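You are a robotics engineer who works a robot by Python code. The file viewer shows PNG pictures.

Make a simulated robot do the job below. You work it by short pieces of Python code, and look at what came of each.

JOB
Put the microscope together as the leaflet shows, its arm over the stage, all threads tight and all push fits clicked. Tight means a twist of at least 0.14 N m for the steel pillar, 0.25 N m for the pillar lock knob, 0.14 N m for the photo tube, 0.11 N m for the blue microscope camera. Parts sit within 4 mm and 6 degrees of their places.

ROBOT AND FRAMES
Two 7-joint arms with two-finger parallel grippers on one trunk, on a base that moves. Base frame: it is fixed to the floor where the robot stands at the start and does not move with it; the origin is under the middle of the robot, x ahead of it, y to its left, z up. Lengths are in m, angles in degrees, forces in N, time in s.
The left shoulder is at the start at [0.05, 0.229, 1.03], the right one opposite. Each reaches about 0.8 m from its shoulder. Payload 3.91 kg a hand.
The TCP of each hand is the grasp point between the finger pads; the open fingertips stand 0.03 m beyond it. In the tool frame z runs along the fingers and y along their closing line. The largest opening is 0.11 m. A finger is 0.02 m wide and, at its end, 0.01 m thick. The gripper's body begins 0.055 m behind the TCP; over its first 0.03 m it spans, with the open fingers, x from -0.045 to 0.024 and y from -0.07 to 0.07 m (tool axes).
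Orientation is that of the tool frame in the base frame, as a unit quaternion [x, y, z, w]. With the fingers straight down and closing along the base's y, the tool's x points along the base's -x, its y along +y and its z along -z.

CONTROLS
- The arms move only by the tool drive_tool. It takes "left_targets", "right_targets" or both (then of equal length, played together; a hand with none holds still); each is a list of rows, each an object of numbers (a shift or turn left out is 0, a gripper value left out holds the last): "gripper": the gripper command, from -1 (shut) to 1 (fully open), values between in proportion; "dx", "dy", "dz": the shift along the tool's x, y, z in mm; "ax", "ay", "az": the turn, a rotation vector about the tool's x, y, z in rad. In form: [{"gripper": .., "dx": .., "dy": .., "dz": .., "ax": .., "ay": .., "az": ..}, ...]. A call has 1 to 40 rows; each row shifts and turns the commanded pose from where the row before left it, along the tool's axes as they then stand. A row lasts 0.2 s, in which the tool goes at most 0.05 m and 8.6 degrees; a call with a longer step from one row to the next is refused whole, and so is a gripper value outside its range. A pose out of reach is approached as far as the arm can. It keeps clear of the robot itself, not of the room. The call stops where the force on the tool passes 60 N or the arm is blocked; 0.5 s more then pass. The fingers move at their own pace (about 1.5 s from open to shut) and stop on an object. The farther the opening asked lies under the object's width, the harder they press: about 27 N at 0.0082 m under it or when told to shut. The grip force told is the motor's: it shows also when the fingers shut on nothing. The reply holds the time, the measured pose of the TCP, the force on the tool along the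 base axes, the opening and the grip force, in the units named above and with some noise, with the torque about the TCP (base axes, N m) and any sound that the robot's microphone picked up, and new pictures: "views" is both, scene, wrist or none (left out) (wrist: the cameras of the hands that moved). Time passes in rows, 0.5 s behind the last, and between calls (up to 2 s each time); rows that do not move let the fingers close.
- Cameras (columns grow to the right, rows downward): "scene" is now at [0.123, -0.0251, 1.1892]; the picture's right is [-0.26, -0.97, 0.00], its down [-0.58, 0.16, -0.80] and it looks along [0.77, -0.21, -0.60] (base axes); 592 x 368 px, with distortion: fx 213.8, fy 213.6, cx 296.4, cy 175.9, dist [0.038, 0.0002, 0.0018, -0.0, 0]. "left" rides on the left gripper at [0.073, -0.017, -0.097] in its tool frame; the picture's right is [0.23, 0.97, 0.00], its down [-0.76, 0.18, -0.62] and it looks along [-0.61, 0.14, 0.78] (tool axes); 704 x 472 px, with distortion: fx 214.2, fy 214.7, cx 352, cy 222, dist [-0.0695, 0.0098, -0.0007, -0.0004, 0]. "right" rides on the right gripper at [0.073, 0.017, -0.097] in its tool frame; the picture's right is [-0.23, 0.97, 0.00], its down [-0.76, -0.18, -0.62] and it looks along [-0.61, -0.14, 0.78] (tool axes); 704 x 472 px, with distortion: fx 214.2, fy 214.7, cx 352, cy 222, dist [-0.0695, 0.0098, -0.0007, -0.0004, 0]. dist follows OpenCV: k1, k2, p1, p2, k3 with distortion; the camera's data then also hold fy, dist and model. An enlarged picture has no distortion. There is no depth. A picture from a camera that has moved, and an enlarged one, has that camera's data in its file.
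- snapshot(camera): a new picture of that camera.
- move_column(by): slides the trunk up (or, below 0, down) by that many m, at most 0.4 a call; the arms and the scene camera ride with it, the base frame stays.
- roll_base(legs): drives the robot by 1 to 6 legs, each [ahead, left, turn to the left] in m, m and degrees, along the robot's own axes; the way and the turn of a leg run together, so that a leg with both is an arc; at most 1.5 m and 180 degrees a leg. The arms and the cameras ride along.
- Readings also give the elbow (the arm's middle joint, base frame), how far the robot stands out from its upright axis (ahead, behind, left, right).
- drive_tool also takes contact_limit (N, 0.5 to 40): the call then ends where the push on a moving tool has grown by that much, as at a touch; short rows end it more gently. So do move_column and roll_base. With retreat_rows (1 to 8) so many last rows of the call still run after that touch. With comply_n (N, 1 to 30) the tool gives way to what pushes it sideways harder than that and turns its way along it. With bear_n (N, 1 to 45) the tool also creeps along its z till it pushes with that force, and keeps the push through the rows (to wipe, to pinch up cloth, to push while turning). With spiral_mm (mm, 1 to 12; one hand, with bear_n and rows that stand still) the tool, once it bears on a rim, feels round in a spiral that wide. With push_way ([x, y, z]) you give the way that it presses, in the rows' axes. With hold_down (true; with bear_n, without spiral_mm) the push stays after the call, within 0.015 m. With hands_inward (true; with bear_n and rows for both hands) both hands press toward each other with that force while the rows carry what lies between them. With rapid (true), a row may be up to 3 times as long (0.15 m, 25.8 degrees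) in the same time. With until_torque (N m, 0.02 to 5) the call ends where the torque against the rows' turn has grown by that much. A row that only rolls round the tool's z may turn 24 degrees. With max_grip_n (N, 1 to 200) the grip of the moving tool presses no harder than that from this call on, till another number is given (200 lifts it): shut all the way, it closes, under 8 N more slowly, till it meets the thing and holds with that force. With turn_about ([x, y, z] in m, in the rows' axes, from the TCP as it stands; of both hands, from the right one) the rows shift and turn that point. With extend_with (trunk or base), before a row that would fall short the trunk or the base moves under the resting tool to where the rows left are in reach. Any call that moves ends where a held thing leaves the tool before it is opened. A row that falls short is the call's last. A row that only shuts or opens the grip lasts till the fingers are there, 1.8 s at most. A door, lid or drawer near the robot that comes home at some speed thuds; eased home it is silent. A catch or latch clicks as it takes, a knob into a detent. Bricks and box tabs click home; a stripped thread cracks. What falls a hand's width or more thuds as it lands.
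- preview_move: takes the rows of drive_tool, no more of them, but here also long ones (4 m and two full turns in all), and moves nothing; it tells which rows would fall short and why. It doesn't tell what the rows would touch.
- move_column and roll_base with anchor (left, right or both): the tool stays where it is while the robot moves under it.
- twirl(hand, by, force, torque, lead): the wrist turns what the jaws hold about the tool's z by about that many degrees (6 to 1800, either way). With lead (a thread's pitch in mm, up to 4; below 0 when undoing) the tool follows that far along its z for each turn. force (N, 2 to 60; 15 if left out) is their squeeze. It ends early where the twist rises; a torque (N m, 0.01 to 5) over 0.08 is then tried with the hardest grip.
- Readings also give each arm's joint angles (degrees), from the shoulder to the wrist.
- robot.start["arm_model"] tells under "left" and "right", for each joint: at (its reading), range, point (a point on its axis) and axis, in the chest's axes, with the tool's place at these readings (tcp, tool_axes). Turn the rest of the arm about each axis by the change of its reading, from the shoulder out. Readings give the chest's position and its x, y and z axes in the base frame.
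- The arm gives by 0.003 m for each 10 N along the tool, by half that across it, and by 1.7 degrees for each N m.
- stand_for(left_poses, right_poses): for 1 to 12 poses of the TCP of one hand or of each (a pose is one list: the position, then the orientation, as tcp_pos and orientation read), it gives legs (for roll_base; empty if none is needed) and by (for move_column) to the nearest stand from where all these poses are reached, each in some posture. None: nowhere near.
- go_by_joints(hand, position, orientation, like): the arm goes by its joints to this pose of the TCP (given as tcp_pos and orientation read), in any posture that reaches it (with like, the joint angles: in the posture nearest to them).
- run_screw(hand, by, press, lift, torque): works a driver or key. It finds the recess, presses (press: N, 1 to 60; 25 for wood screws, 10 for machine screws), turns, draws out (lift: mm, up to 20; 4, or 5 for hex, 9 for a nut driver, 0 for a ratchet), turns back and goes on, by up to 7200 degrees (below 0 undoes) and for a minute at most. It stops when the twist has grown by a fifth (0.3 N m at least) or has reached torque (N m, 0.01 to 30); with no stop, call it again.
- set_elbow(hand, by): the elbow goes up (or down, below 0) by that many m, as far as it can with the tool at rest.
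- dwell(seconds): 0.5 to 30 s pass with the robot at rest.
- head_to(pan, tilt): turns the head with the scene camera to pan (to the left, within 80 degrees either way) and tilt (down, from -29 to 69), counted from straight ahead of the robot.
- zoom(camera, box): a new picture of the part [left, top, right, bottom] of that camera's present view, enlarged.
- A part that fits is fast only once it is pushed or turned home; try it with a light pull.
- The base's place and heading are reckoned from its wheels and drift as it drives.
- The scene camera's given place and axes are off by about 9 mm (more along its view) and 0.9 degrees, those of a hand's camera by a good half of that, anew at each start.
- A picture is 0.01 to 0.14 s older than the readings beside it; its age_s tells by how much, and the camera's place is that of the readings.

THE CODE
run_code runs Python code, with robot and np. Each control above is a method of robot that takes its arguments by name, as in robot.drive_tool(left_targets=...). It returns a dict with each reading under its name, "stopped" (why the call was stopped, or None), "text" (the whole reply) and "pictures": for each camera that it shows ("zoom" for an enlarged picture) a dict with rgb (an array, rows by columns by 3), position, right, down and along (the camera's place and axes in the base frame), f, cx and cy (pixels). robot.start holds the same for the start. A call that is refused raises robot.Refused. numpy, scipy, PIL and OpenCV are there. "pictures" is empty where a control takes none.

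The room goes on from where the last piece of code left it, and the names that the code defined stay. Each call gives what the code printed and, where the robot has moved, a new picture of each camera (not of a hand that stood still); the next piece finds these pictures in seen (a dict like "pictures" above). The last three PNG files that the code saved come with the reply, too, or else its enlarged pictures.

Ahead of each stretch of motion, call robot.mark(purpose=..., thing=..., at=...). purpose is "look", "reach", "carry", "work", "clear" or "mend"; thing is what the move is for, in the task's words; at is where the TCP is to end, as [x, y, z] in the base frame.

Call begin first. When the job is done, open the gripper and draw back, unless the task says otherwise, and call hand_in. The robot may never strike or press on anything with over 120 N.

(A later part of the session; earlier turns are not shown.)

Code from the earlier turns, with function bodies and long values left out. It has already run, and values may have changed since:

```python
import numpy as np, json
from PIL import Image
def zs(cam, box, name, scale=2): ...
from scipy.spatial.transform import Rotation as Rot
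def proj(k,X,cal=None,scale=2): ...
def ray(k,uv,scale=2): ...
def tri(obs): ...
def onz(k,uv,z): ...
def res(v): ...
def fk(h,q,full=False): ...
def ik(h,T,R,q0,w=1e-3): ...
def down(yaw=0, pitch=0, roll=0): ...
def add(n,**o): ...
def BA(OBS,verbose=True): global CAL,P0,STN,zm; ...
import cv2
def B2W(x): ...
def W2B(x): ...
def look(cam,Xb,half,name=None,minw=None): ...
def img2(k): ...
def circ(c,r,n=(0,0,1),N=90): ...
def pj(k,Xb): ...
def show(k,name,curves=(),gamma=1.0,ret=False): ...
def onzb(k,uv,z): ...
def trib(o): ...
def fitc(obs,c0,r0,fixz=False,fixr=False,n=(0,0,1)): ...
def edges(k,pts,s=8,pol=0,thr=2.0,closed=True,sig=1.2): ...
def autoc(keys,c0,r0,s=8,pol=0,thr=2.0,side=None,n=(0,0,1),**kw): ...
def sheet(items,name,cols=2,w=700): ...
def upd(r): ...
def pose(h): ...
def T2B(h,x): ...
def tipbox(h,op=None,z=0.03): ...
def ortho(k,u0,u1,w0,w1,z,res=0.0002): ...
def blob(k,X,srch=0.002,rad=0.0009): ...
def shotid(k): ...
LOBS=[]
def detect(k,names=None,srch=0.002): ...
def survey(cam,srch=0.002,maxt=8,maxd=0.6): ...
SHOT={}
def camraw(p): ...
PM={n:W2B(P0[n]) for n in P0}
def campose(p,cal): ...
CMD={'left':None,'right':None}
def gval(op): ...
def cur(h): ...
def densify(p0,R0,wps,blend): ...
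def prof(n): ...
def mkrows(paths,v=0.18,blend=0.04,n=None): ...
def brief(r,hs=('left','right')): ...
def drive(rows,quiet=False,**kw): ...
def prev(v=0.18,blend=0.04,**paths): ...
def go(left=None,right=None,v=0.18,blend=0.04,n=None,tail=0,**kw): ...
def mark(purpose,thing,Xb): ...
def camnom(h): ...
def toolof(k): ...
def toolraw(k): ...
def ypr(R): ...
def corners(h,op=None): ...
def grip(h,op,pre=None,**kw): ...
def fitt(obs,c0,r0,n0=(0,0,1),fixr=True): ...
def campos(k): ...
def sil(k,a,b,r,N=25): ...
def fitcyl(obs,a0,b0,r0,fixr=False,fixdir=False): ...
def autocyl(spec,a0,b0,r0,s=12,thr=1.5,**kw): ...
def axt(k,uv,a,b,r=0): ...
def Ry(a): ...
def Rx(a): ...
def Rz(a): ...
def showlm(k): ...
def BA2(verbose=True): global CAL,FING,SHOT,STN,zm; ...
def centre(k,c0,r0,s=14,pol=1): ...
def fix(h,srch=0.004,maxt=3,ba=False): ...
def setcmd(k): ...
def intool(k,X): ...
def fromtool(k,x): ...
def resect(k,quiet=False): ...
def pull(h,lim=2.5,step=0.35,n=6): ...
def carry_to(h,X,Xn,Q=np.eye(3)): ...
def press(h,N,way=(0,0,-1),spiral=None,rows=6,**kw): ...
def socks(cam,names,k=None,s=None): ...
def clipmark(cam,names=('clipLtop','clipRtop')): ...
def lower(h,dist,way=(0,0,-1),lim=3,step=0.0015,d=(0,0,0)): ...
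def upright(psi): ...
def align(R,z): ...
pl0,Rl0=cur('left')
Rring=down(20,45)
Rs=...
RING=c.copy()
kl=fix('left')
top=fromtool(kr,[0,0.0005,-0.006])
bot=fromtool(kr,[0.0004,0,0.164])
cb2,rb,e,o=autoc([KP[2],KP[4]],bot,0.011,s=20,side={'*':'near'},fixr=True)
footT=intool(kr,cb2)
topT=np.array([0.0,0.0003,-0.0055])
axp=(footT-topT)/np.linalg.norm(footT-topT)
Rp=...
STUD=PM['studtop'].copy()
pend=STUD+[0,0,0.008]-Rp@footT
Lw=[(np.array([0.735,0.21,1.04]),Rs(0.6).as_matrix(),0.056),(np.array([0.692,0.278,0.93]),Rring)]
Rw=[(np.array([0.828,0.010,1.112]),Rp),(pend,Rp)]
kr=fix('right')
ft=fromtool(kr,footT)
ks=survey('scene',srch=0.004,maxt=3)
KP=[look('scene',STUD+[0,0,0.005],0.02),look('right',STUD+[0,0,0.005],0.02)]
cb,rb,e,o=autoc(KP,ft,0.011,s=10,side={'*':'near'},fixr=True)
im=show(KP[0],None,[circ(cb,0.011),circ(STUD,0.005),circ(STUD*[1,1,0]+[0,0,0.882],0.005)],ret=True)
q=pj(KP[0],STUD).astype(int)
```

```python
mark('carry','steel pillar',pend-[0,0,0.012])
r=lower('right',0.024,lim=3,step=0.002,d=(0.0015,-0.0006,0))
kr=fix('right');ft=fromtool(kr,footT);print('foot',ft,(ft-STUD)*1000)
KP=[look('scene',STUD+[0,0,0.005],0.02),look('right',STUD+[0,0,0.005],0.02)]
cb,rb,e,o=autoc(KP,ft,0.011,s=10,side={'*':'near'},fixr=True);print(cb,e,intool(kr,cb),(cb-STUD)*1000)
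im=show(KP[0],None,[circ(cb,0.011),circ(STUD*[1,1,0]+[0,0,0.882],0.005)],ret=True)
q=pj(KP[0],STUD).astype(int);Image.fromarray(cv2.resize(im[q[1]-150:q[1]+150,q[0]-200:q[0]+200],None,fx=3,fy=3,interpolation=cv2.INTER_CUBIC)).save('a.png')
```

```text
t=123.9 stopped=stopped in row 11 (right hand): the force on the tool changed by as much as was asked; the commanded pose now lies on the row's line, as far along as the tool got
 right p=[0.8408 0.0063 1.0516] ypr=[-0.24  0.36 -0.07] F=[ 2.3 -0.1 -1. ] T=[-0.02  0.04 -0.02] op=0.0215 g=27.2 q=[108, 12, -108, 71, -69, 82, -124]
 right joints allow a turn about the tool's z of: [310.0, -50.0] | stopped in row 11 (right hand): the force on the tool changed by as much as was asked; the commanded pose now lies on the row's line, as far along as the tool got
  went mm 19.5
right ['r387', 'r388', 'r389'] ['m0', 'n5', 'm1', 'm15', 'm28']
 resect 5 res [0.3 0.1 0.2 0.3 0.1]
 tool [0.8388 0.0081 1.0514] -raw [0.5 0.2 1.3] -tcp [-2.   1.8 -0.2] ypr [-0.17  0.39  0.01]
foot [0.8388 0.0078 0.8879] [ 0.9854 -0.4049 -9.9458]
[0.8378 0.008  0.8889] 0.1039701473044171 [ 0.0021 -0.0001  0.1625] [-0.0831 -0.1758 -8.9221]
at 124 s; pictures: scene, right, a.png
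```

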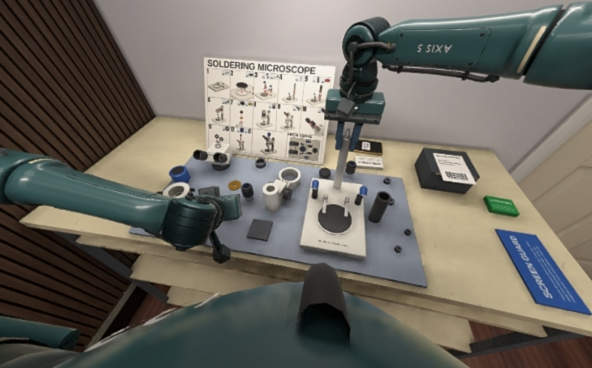

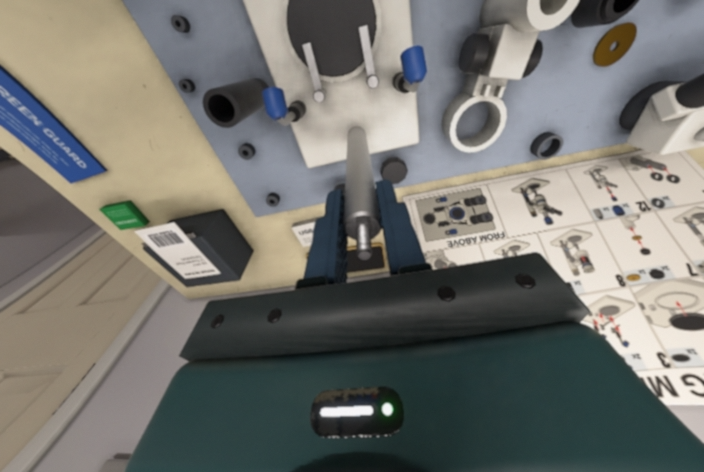

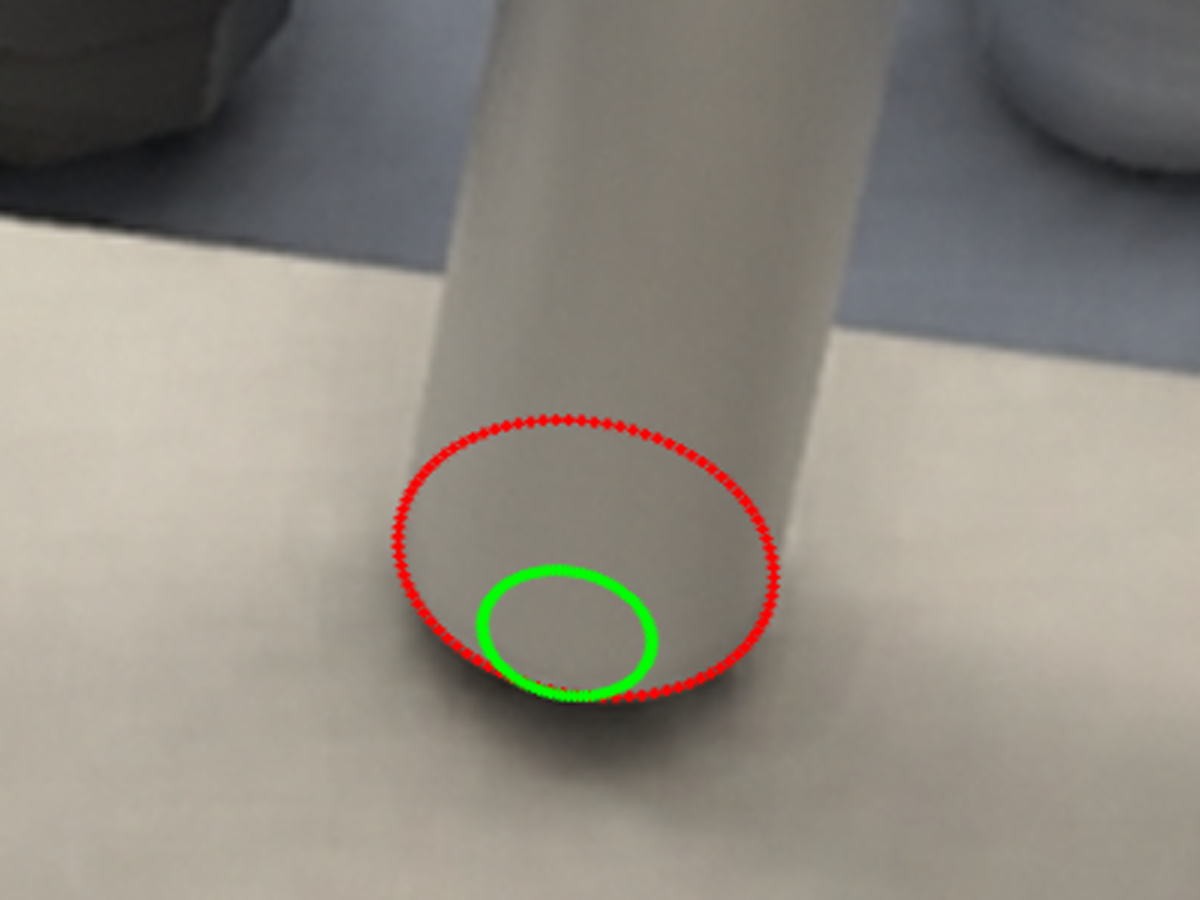

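```python
p,R=cur('right')
mark('work','steel pillar',[0.8379,0.0082,p[2]-0.007])
r=go(right=[(np.array([0.8380,0.0082,p[2]-0.0003]),align(R,[0,0,-1]))],n=1)
r=upd(robot.twirl(hand='right',by=720,force=20,torque=0.22,lead=1.5));CMD['right']=None;brief(r,('right',))
kr=fix('right')
KP=[look('scene',STUD+[0,0,0.005],0.02),look('right',STUD+[0,0,0.005],0.02)]
cb,rb,e,o=autoc(KP[:1],cb-[0,0,0.003],0.011,s=14,side={'*':'near'},fixr=True);print(cb,e)
im=show(KP[0],None,[circ([0.8379,0.0082,0.8889],0.011),circ([0.8379,0.0082,0.882],0.011)],ret=True)
q=pj(KP[0],STUD).astype(int);Image.fromarray(cv2.resize(im[q[1]-150:q[1]+150,q[0]-200:q[0]+200],None,fx=3,fy=3,interpolation=cv2.INTER_CUBIC)).save('a.png')
```

```text
t=124.3 stopped=None
 right p=[0.8408 0.0063 1.0516] ypr=[-0.24  0.36 -0.07] F=[ 4.  -1.   0.4] T=[ 0.07 -0.23  0.05] op=0.0215 g=27.2 q=[108, 12, -108, 71, -69, 82, -124]
 right joints allow a turn about the tool's z of: [310.0, -50.0]
  err right [ 2.8 -1.9  0.5] [-0.07 -0.36 -0.07] rows 1
t=161.1 stopped=None
 right p=[0.8383 0.0072 1.0461] ypr=[179.4    0.71  -0.14] F=[ 0.3  0.9 -0.1] T=[ 0.    0.   -0.03] op=0.0346 g=0.1 q=[104, 12, -105, 70, -72, 85, 57]
 left_mean force: [0.09, 0.23, 0.15] | right_mean force: [-0.26, 0.14, 0.07] | fingers rolled: 720.0 | strokes: 5
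right ['r392', 'r393', 'r394'] ['n2', 'm0', 'm3', 'n5', 'm1', 'm15', 'm40']
 resect 7 res [0.5 1.1 1.4 0.3 0.4 0.2 0.4]
 tool [0.8379 0.008  1.0461] -raw [-0.8  0.3 -0. ] -tcp [-0.4  0.8  0. ] ypr [179.44   0.78  -0.09]
[0.8343 0.0084 0.8898] 0.32496161149441527
at 161 s; pictures: scene, right, a.png
```

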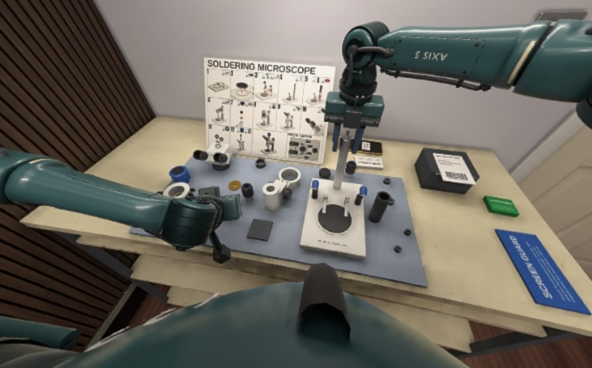

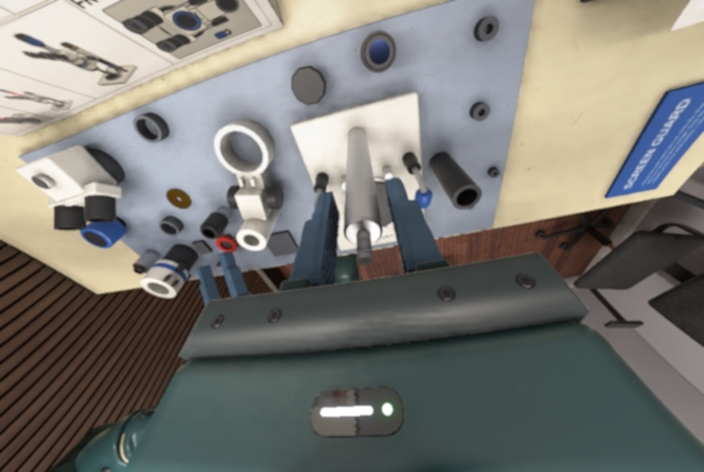

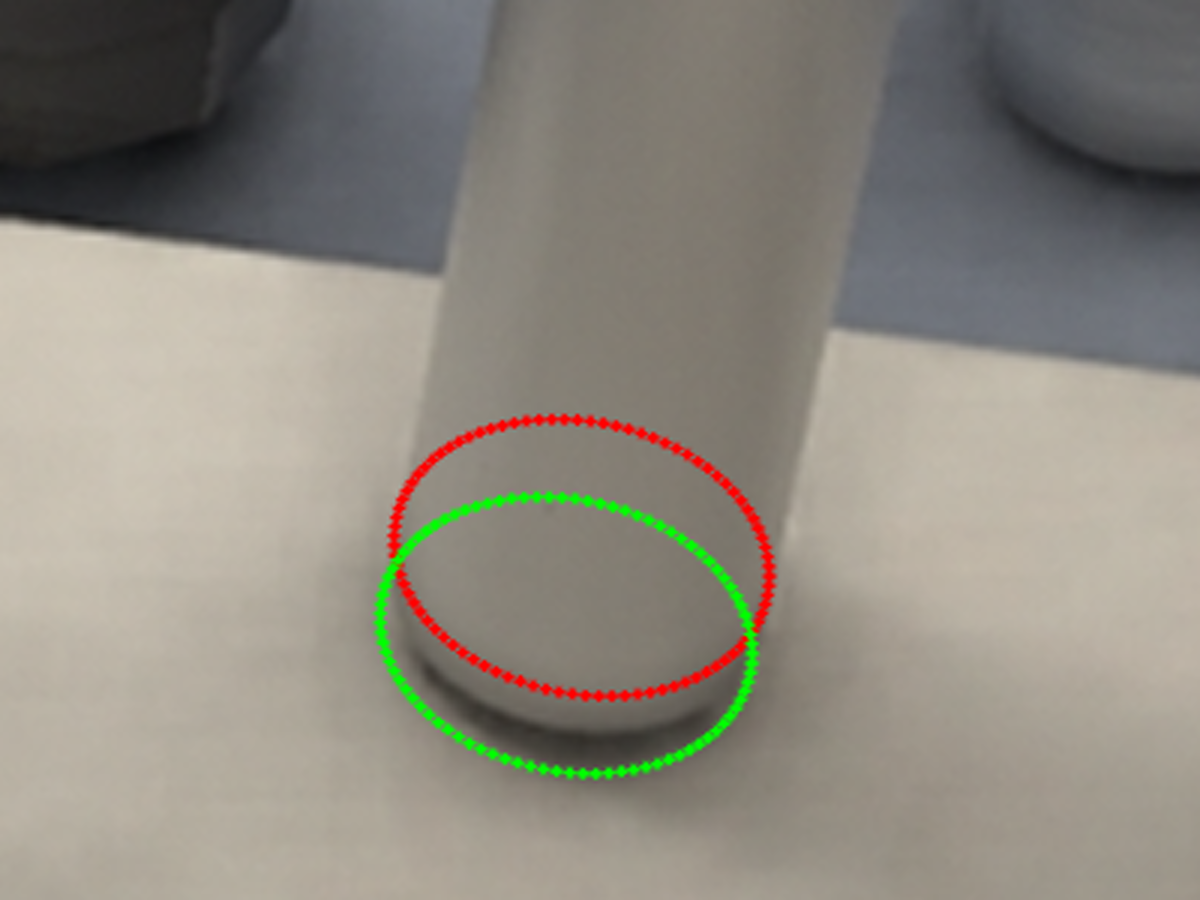

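```python
KF={'knob':look('right',np.array([0.8975,0.047,0.875]),0.03),'e2':look('right',np.array([0.910,-0.029,0.9]),0.035),
'arm':look('right',np.array([0.805,0.162,0.9]),0.075),'head':look('right',np.array([0.87,0.385,0.93]),0.07),'cup2':look('right',np.array([0.913,0.258,0.87]),0.03),
'sleeve':look('right',np.array([0.768,-0.096,0.93]),0.04),'zoom':look('right',np.array([0.699,0.393,0.92]),0.05),'wash':look('right',np.array([0.81,0.309,0.866]),0.03),'lampR':look('right',np.array([0.78,-0.05,0.94]),0.03)}
print(KF)
r=upd(robot.twirl(hand='right',by=1260,force=20,torque=0.22,lead=1.5));CMD['right']=None;brief(r,('right',))
k=look('scene',STUD+[0,0,0.005],0.02)
im=show(k,None,[circ([0.8379,0.0082,0.882],0.011)],ret=True)
q=pj(k,STUD).astype(int);Image.fromarray(cv2.resize(im[q[1]-150:q[1]+150,q[0]-200:q[0]+200],None,fx=3,fy=3,interpolation=cv2.INTER_CUBIC)).save('a.png')
show(KF['arm'],'b.png');show(KF['head'],'c.png')
```

```text
{'knob': 'r397', 'e2': 'r398', 'arm': 'r399', 'head': 'r400', 'cup2': 'r401', 'sleeve': 'r402', 'zoom': 'r403', 'wash': 'r404', 'lampR': 'r405'}
t=241.1 stopped=the twist at the wrist rose to the torque asked for
 right p=[0.8384 0.0071 1.0413] ypr=[-7.8  -0.47  0.02] F=[-0.5 -0.2  0.8] T=[0.01 0.03 0.01] op=0.0345 g=0.0 q=[93, 13, -86, 70, -88, 95, -114]
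 left_mean force: [0.19, 0.05, 0.17] | right_mean force: [0.05, -0.24, -0.15] | fingers rolled: 883.0 | strokes: 11 | stopped: the twist at the wrist rose to the torque asked for
at 241 s; pictures: scene, right, a.png, b.png, c.png
```

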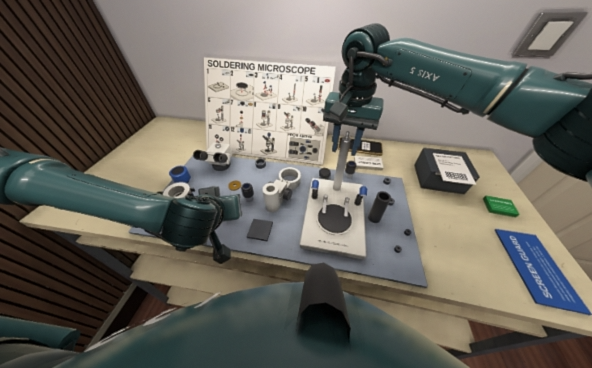

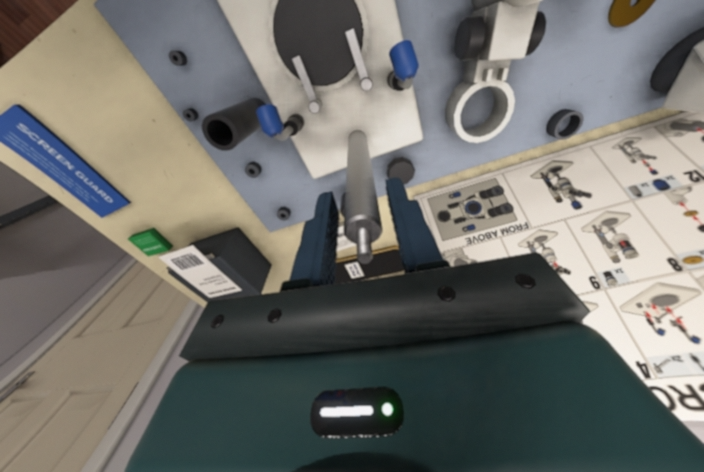

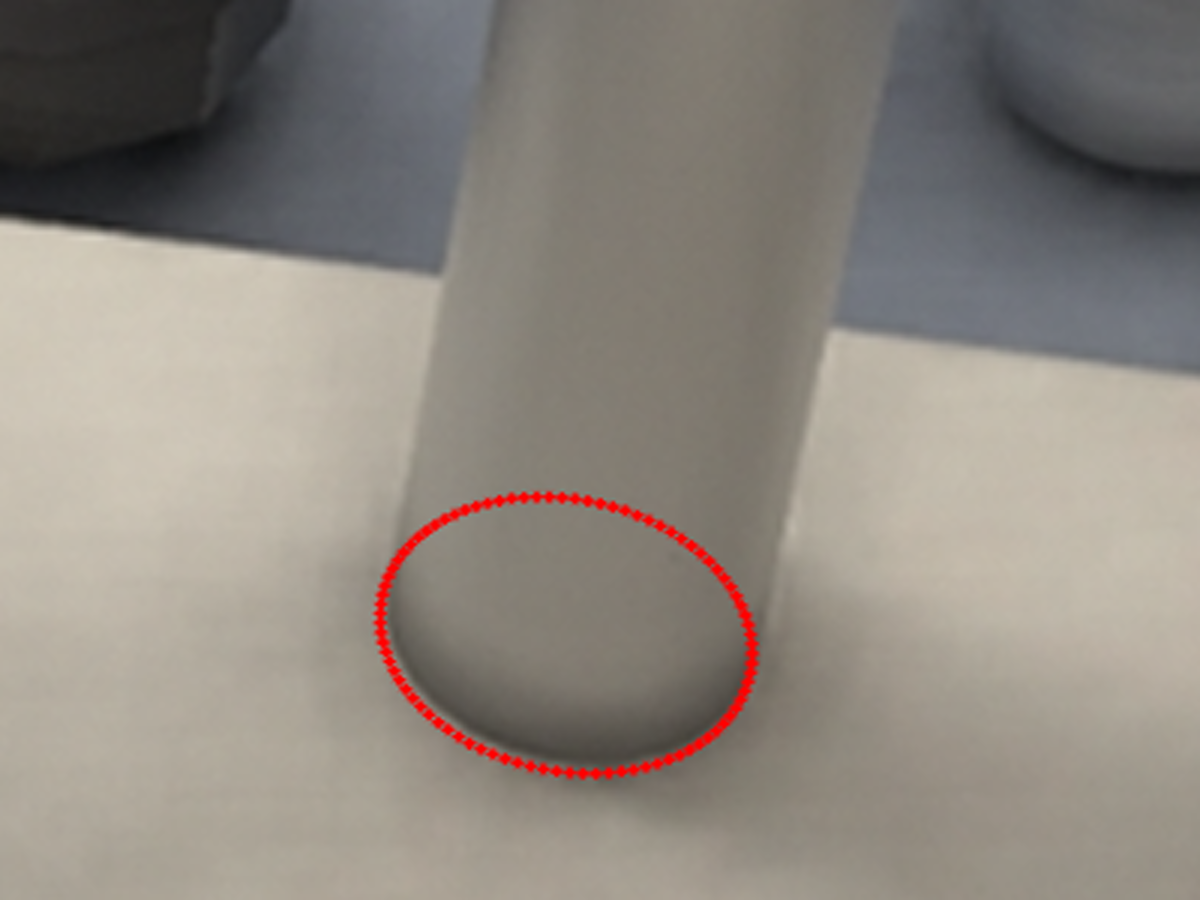

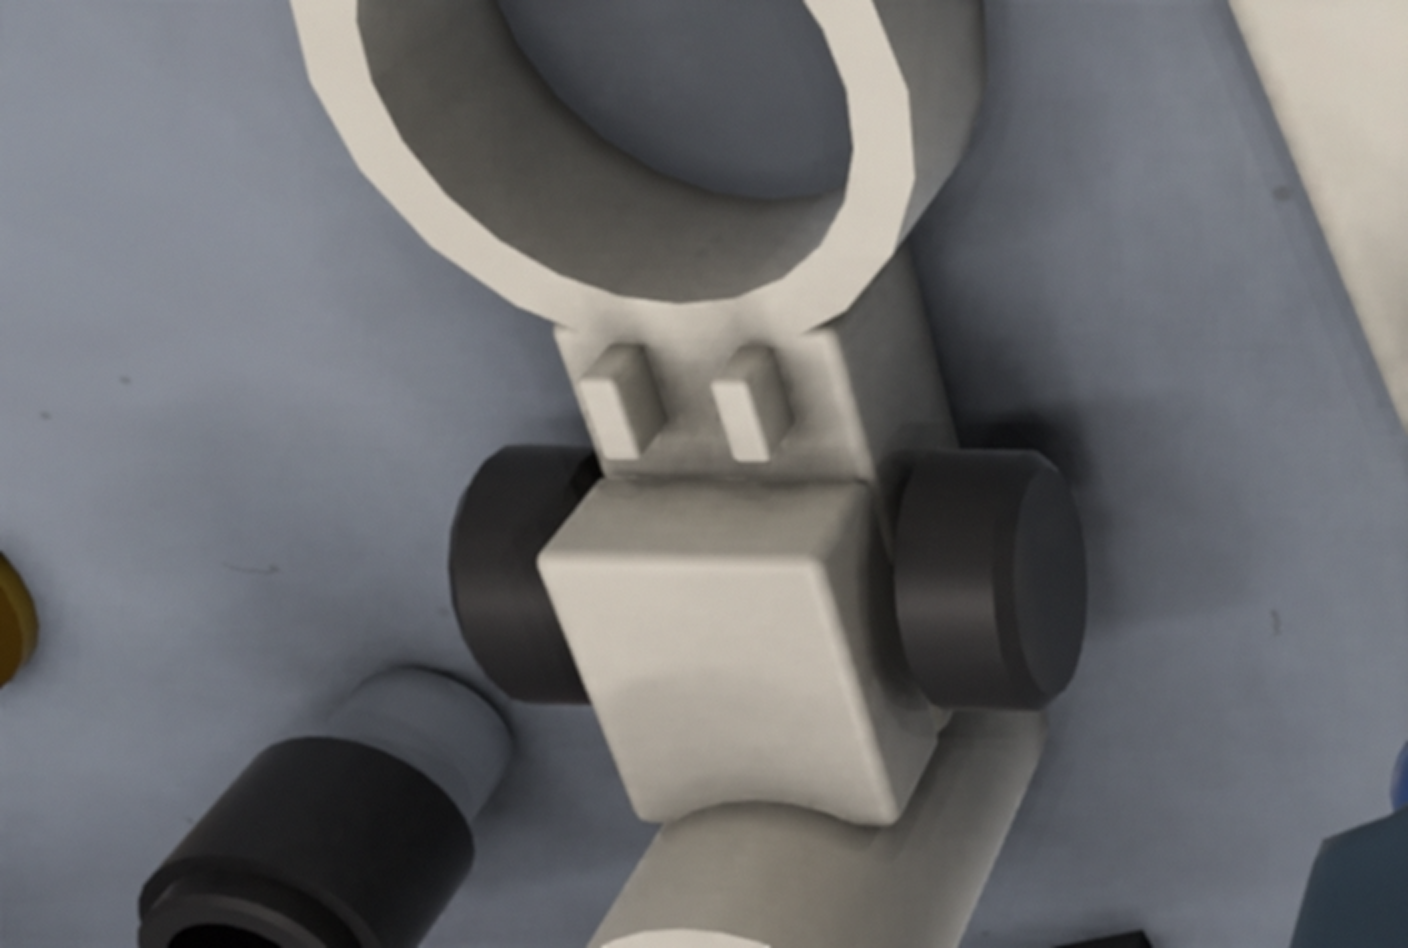

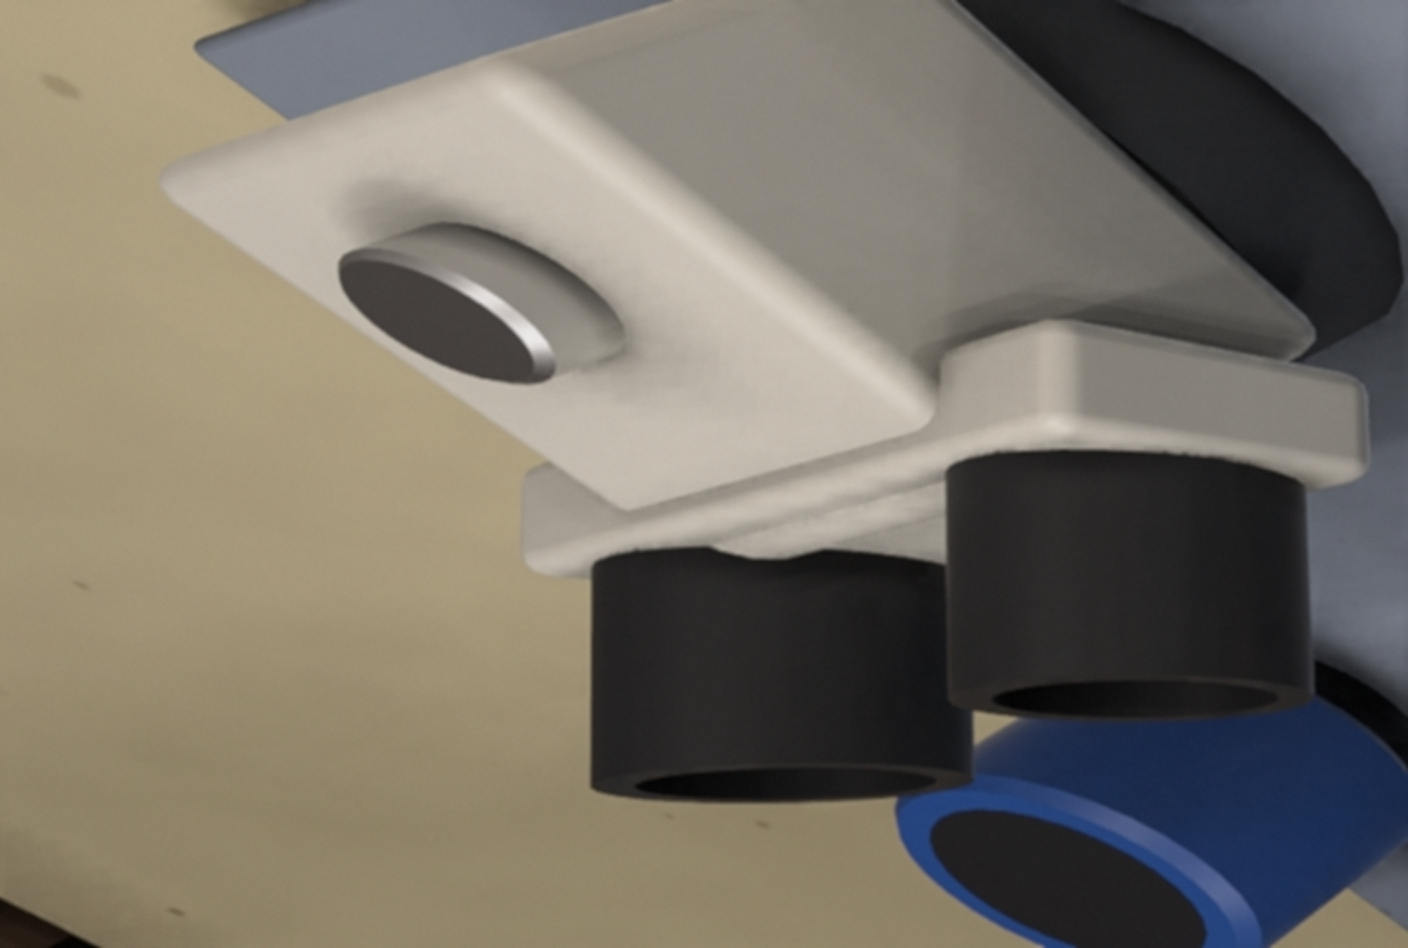

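```python
kr=fix('right');kl=fix('left');ks=survey('scene',srch=0.004,maxt=3);resect(ks[0])
PT=np.array([0.8379,0.0082,1.052])
KP=[look('scene',PT+[0,0,0.005],0.02),look('right',PT+[0,0,0.008],0.016)]
c1,r1,e,o=autoc(KP,PT-[0,0,0.001],0.011,s=10,side={'*':'near'},fixr=True);print('shoulder',c1,r1,e)
c2,r2,e,o=autoc(KP,PT+[0,0,0.02],0.003,s=10);print('stud top',c2,r2,e)
KRg=[look('left',RING,0.024),'l125']
c3,r3,e,o=autoc(KRg,RING,0.019,s=12,side={'*':'far'});print('ring',c3,r3,e)
KSl=[look('right',np.array([0.768,-0.096,0.952]),0.02),look('scene',np.array([0.768,-0.096,0.952]),0.02)]
c4,r4,e,o=autoc(KSl,(0.768,-0.096,0.952),0.0165,s=12,side={'*':'far'});print('sleeve',c4,r4,e)
sheet([show(k,None,[circ(c1,r1),circ(c2,r2)],ret=True) for k in KP]+[show(KRg[0],None,[circ(c3,r3),circ(c3,0.0114),circ(c3-[0,0,0.005],r3)],ret=True)]+[show(k,None,[circ(c4,r4),circ(c4,0.0114)],ret=True,gamma=0.6) for k in KSl],'a.png')
```

```text
right ['r407', 'r408', 'r409'] ['m0', 'm3', 'n5', 'm1', 'm15', 'm28']
 drop m3
 resect 5 res [0.1 0.3 0.2 0.4 0.5]
 tool [0.8384 0.0079 1.0431] -raw [ 0.4 -0.2 -0.4] -tcp [-0.   0.8  1.8] ypr [-7.76 -0.71  0.02]
left ['l410', 'l411', 'l412'] ['m0', 'm18', 'n4', 'm24']
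 resect 4 res [0.3 0.3 0.3 0.2]
 tool [0.6915 0.2812 0.9306] -raw [0.3 0.8 0.7] -tcp [0.9 0.5 0.6] ypr [20.29 45.01 -0.12]
scene ['s413', 's414'] ['m23', 'm24', 'm30', 'm31', 'n1', 'n2', 'm28', 'm32']
 resect 8 res [0.1 0.1 0.2 0.1 0.2 0.1 0.2 0.2]
shoulder [0.8385 0.0078 1.0503] 0.011000062596295927 0.11272855944669714
stud top [0.8389 0.0077 1.0716] 0.0030074922148618727 0.05163860678240285
ring [0.7068 0.283  0.8751] 0.018939155921565445 0.04205165536901514
sleeve [ 0.7679 -0.0962  0.9515] 0.015948214951650837 0.030758030430909956
at 241 s; pictures: a.png
```

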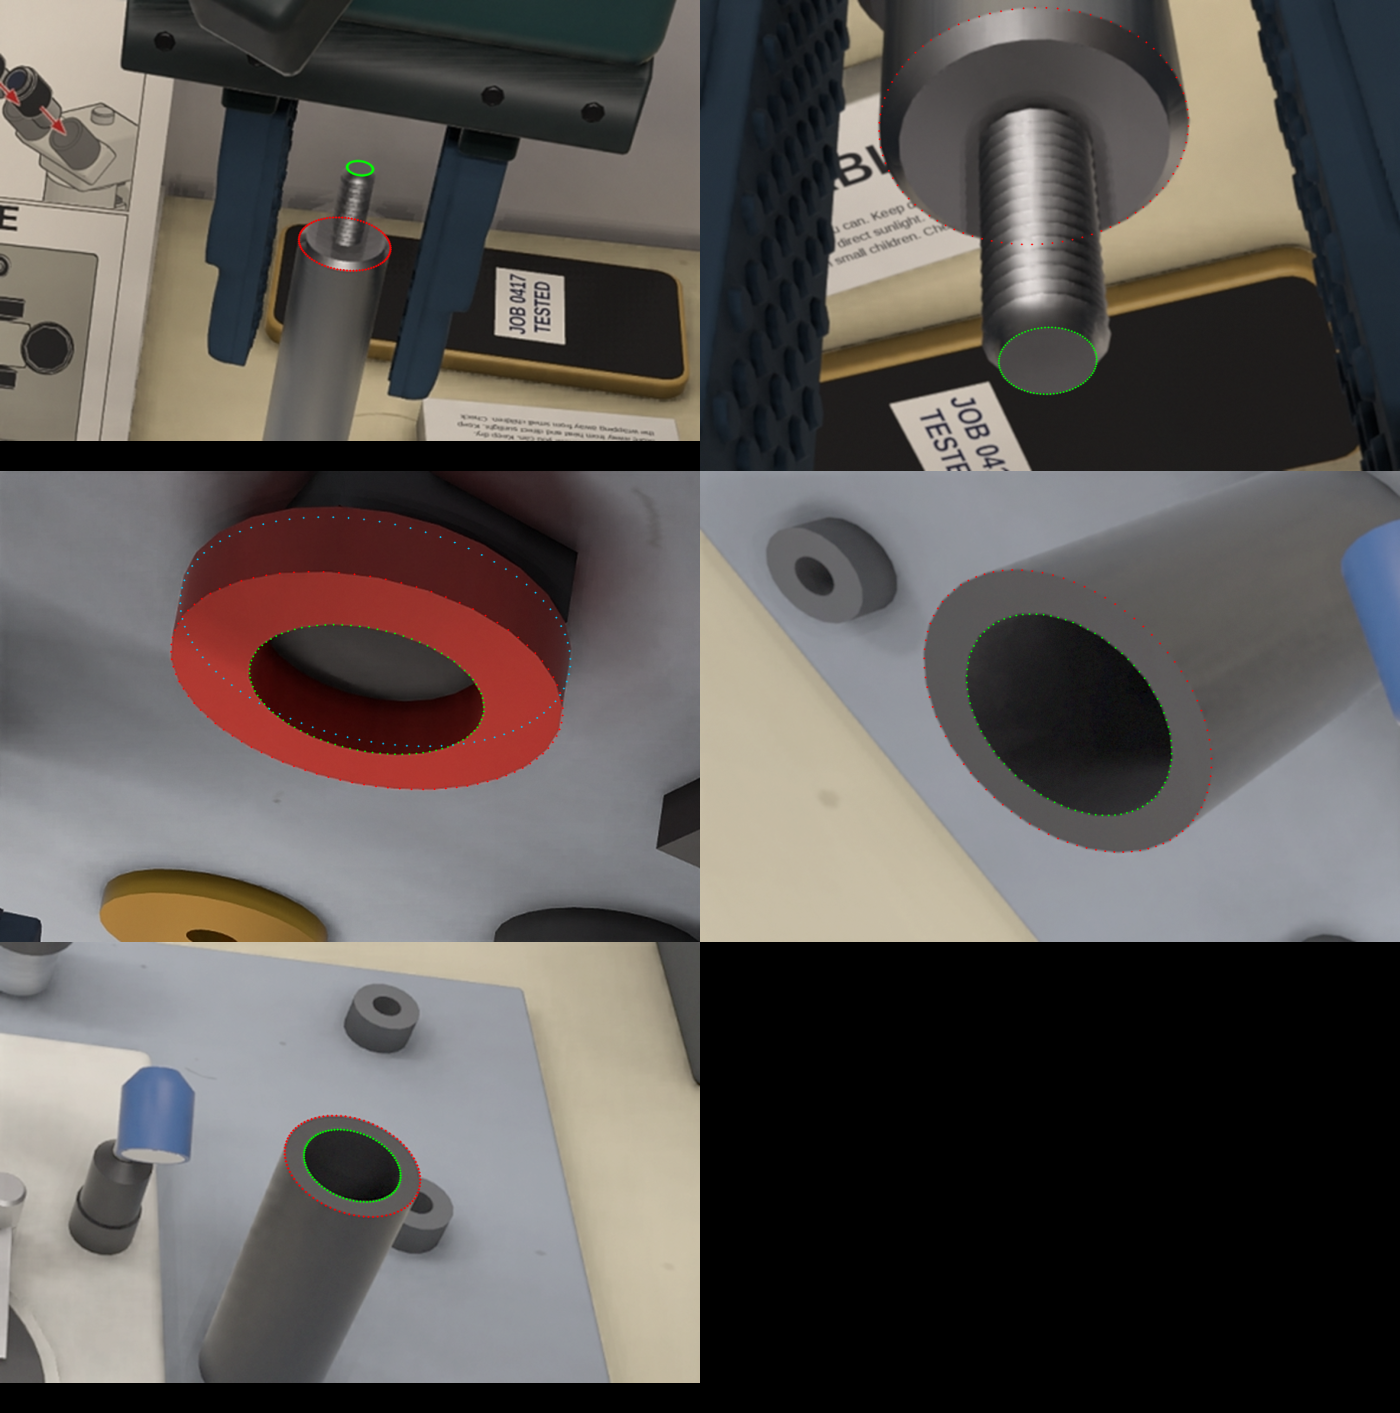

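```python
PT=np.array([0.8387,0.0077,1.0517]);RING=c3.copy();SLV=c4.copy()
Rring=down(20,45);pring=RING-[0,0,0.003]-Rring@np.array([0.0039,0,0.0237])+[0,0,0.001];print(pring)
Rsl=down(45,44);psl=SLV-[0,0,0.0136]-Rsl@np.array([0,0,0.0158]);print(psl)
pr0,Rr0=cur('right')
Rw=[(pr0+Rr0[:,0]*0.045+[0,0,0.01],Rr0),(np.array([0.745,-0.075,1.035]),down(30,28),0.048),(psl+[-0.008,-0.008,0.03],Rsl)]
Lw=[(pring,Rring)]
prev(left=Lw,right=Rw)
mark('reach','red ring',pring)
r=go(left=Lw,right=Rw)
kl=fix('left');kr=fix('right')
k=look('left',RING,0.03);c3,r3,e,o=autoc([k],RING,0.019,s=12,side={'*':'far'},fixr=True);print('ring',c3,e,intool(kl,c3-[0,0,0.003]))
show(k,'a.png',[circ(c3,r3)]);print(intool(kr,SLV-[0,0,0.0136]))
```

```text
[0.6937 0.2782 0.8926]
[ 0.7601 -0.1039  0.9493]
14 every row is in reach
t=244.4 stopped=None
 left p=[0.6919 0.2779 0.8925] ypr=[20.31 44.96 -0.09] F=[-0.3 -0.2 -0.5] T=[-0.   -0.02  0.03] op=0.0564 g=0.0 q=[84, 51, -125, 135, -164, 88, -58]
 right p=[ 0.7558 -0.1118  0.9793] ypr=[44.93 44.11 -0.25] F=[ 0.4 -0.2  0.2] T=[-0.01  0.01  0.01] op=0.0475 g=0.2 q=[77, 65, -90, 127, -120, 42, -154]
 left joints allow a turn about the tool's z of: [130.0, -230.0] | right joints allow a turn about the tool's z of: [360.0, -20.0]
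  err left [-1.7 -0.3 -0.1] [-0.07  0.01  0.24] rows 14
  err right [3.6 0.1 0. ] [-0.05 -0.2  -0.24] rows 14
left ['l420', 'l421', 'l422'] ['m24', 'n0']
 resect 2 res [0.8 0.8]
 tool [0.6932 0.2784 0.8924] -raw [0.6 1.3 0.7] -tcp [ 1.3  0.4 -0.1] ypr [20.26 45.01 -0.21]
right ['r423', 'r424', 'r425'] ['m1', 'm15']
 resect 2 res [0.3 0.3]
 tool [ 0.7541 -0.1106  0.9799] -raw [0.4 1.8 1.2] -tcp [-1.7  1.2  0.6] ypr [44.99 43.92 -0.2 ]
ring [0.7071 0.2834 0.8749] 0.018270596071035036 [0.004 0.    0.025]
[0.0147 0.0006 0.0441]
at 244 s; pictures: scene, right, left, a.png
```

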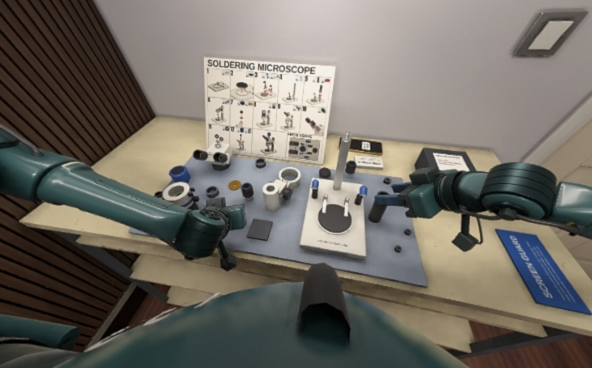

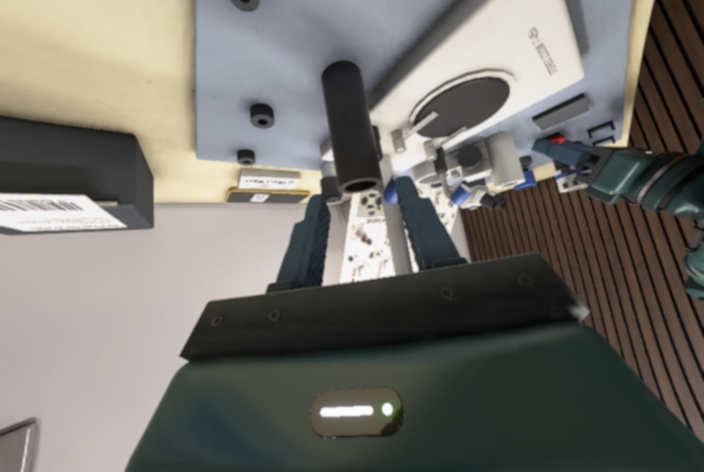

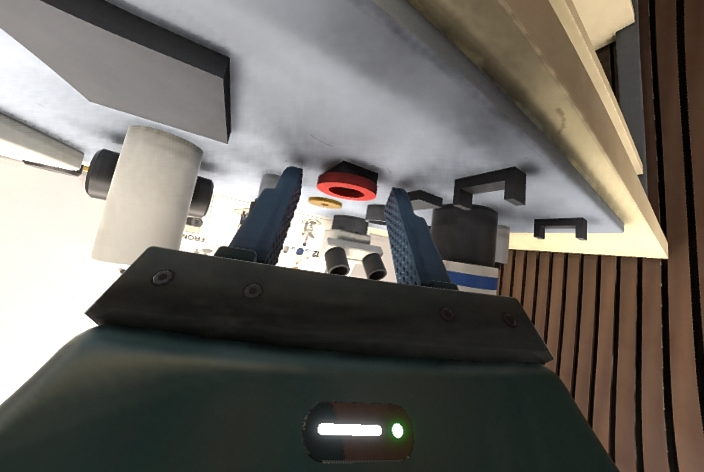

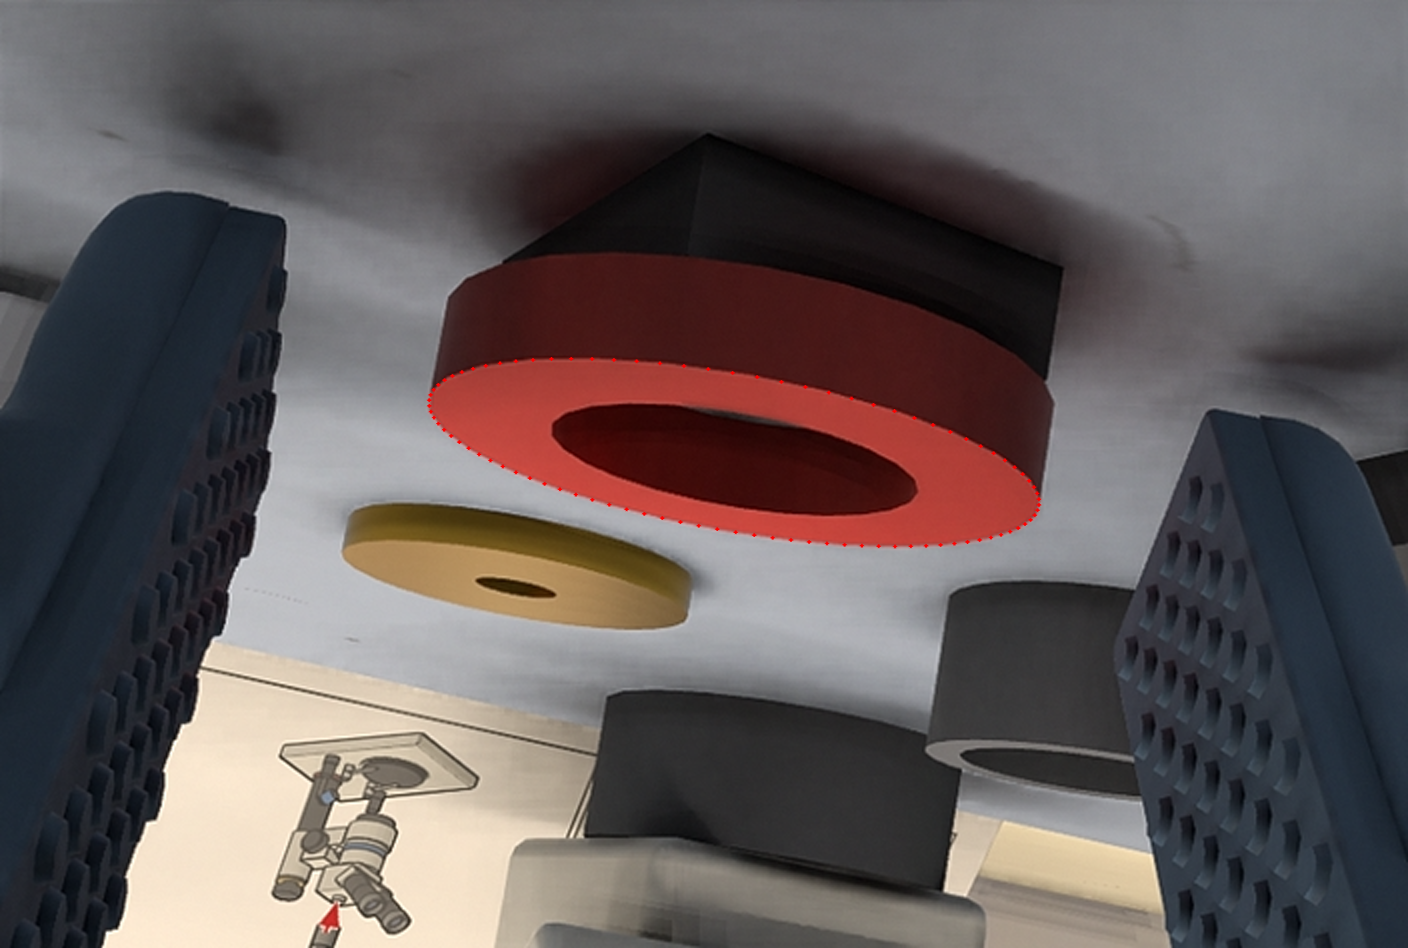

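```python
rows,ends=mkrows({'right':[(psl,Rsl)]},n=5)
keepL=CMD['left']
r=drive({'left':[dict(gripper=-1.0)]+[dict(dx=0.0)]*4,'right':rows['right']},max_grip_n=200);CMD['left']=keepL
kl=fix('left');kr=fix('right')
k=look('left',RING,0.03);c3,r3,e,o=autoc([k],RING,0.019,s=12,side={'*':'far'},fixr=True);print('ring',c3,e,intool(kl,c3-[0,0,0.003]))
k2=look('right',SLV-[0,0,0.01],0.03);print(intool(kr,SLV-[0,0,0.0136]))
sheet([show(k,None,[circ(c3,r3)],ret=True),show(k2,None,[circ(SLV,0.016),*sil(k2,SLV,SLV-[0,0,0.09],0.016)],ret=True,gamma=0.7)],'a.png')
```

```text
t=245.7 stopped=None
 left p=[0.692  0.2778 0.8924] ypr=[20.31 44.96 -0.09] F=[ 0.6 -0.   0.2] T=[-0.    0.01 -0.01] op=0.0362 g=27.0 q=[84, 51, -125, 135, -164, 88, -58]
 right p=[ 0.7579 -0.1052  0.9487] ypr=[44.93 44.11 -0.25] F=[ 0.4  0.1 -0.2] T=[-0.    0.01  0.01] op=0.0475 g=0.0 q=[72, 63, -91, 124, -126, 40, -151]
 left joints allow a turn about the tool's z of: [130.0, -230.0] | right joints allow a turn about the tool's z of: [360.0, -70.0]
left ['l427', 'l428', 'l429'] ['m3', 'm24', 'm17', 'm18', 'n0']
 drop m3
 resect 4 res [0.6 0.2 0.1 0.7]
 tool [0.6934 0.2782 0.8918] -raw [0.8 1.3 0.2] -tcp [ 1.5  0.4 -0.6] ypr [20.28 45.02 -0.21]
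right ['r430', 'r431', 'r432'] ['m15']
 resect 1 res [0.2]
 tool [ 0.7582 -0.1043  0.95  ] -raw [0.6 0.7 1.5] -tcp [0.3 0.9 1.3] ypr [45.12 43.87 -0.21]
ring [0.7101 0.2845 0.8744] 0.07888878561098701 [0.0018 0.0002 0.027 ]
[-0.0007 -0.0011  0.0174]
at 246 s; pictures: scene, right, left, a.png
```

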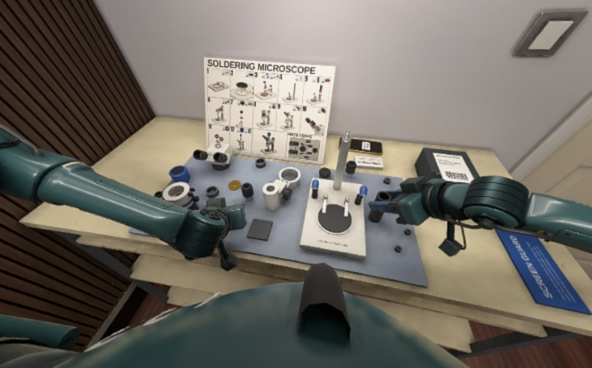

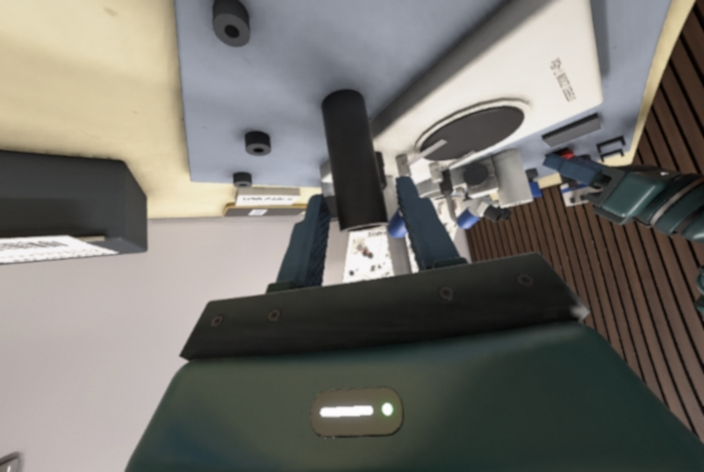

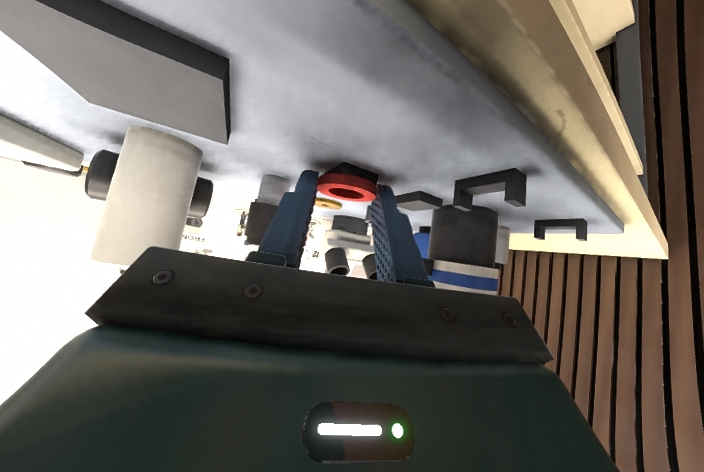

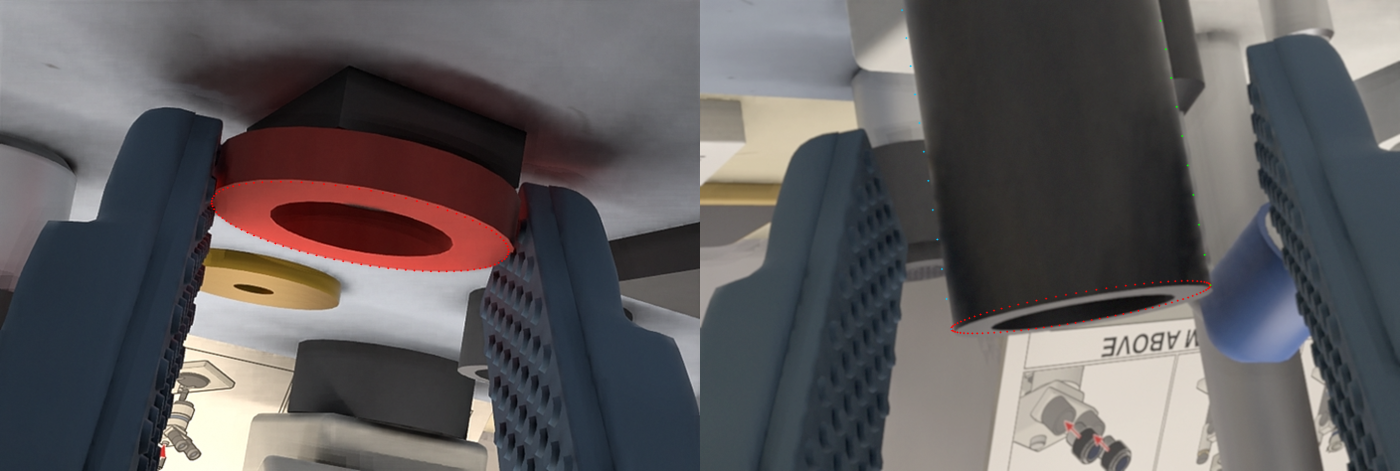

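```python
ringT=np.array([0.004,0.0,0.0246]);ringN=Rring.T@np.array([0,0,1.])
p,R=cur('right');mark('reach','black sleeve',p)
r=grip('right',0.0,pre=(p+R@np.array([0,-0.001,0.001]),R),max_grip_n=200)
RL=down(-25,45);pL=PT+[0,0,0.003+0.004]-RL@ringT
Lw=[(np.array([0.70,0.279,0.945]),down(17,45)),(np.array([0.775,0.17,1.09]),down(-5,45)),(pL+[0,0,0.035],RL),(pL,RL)]
p,R=cur('right')
Rw=[(p+[0,-0.002,0.05],R),(np.array([0.765,-0.125,1.07]),down(38,44))]
prev(left=Lw,right=Rw)
```

```text
t=246.6 stopped=None
 right p=[ 0.7597 -0.1057  0.9482] ypr=[45.34 43.98  0.01] F=[-0.4  0.7  0.5] T=[-0.01  0.04  0.  ] op=0.0308 g=26.7 q=[73, 63, -91, 123, -125, 39, -153]
 right joints allow a turn about the tool's z of: [360.0, -70.0]
16 every row is in reach
at 247 s; pictures: scene, right
```

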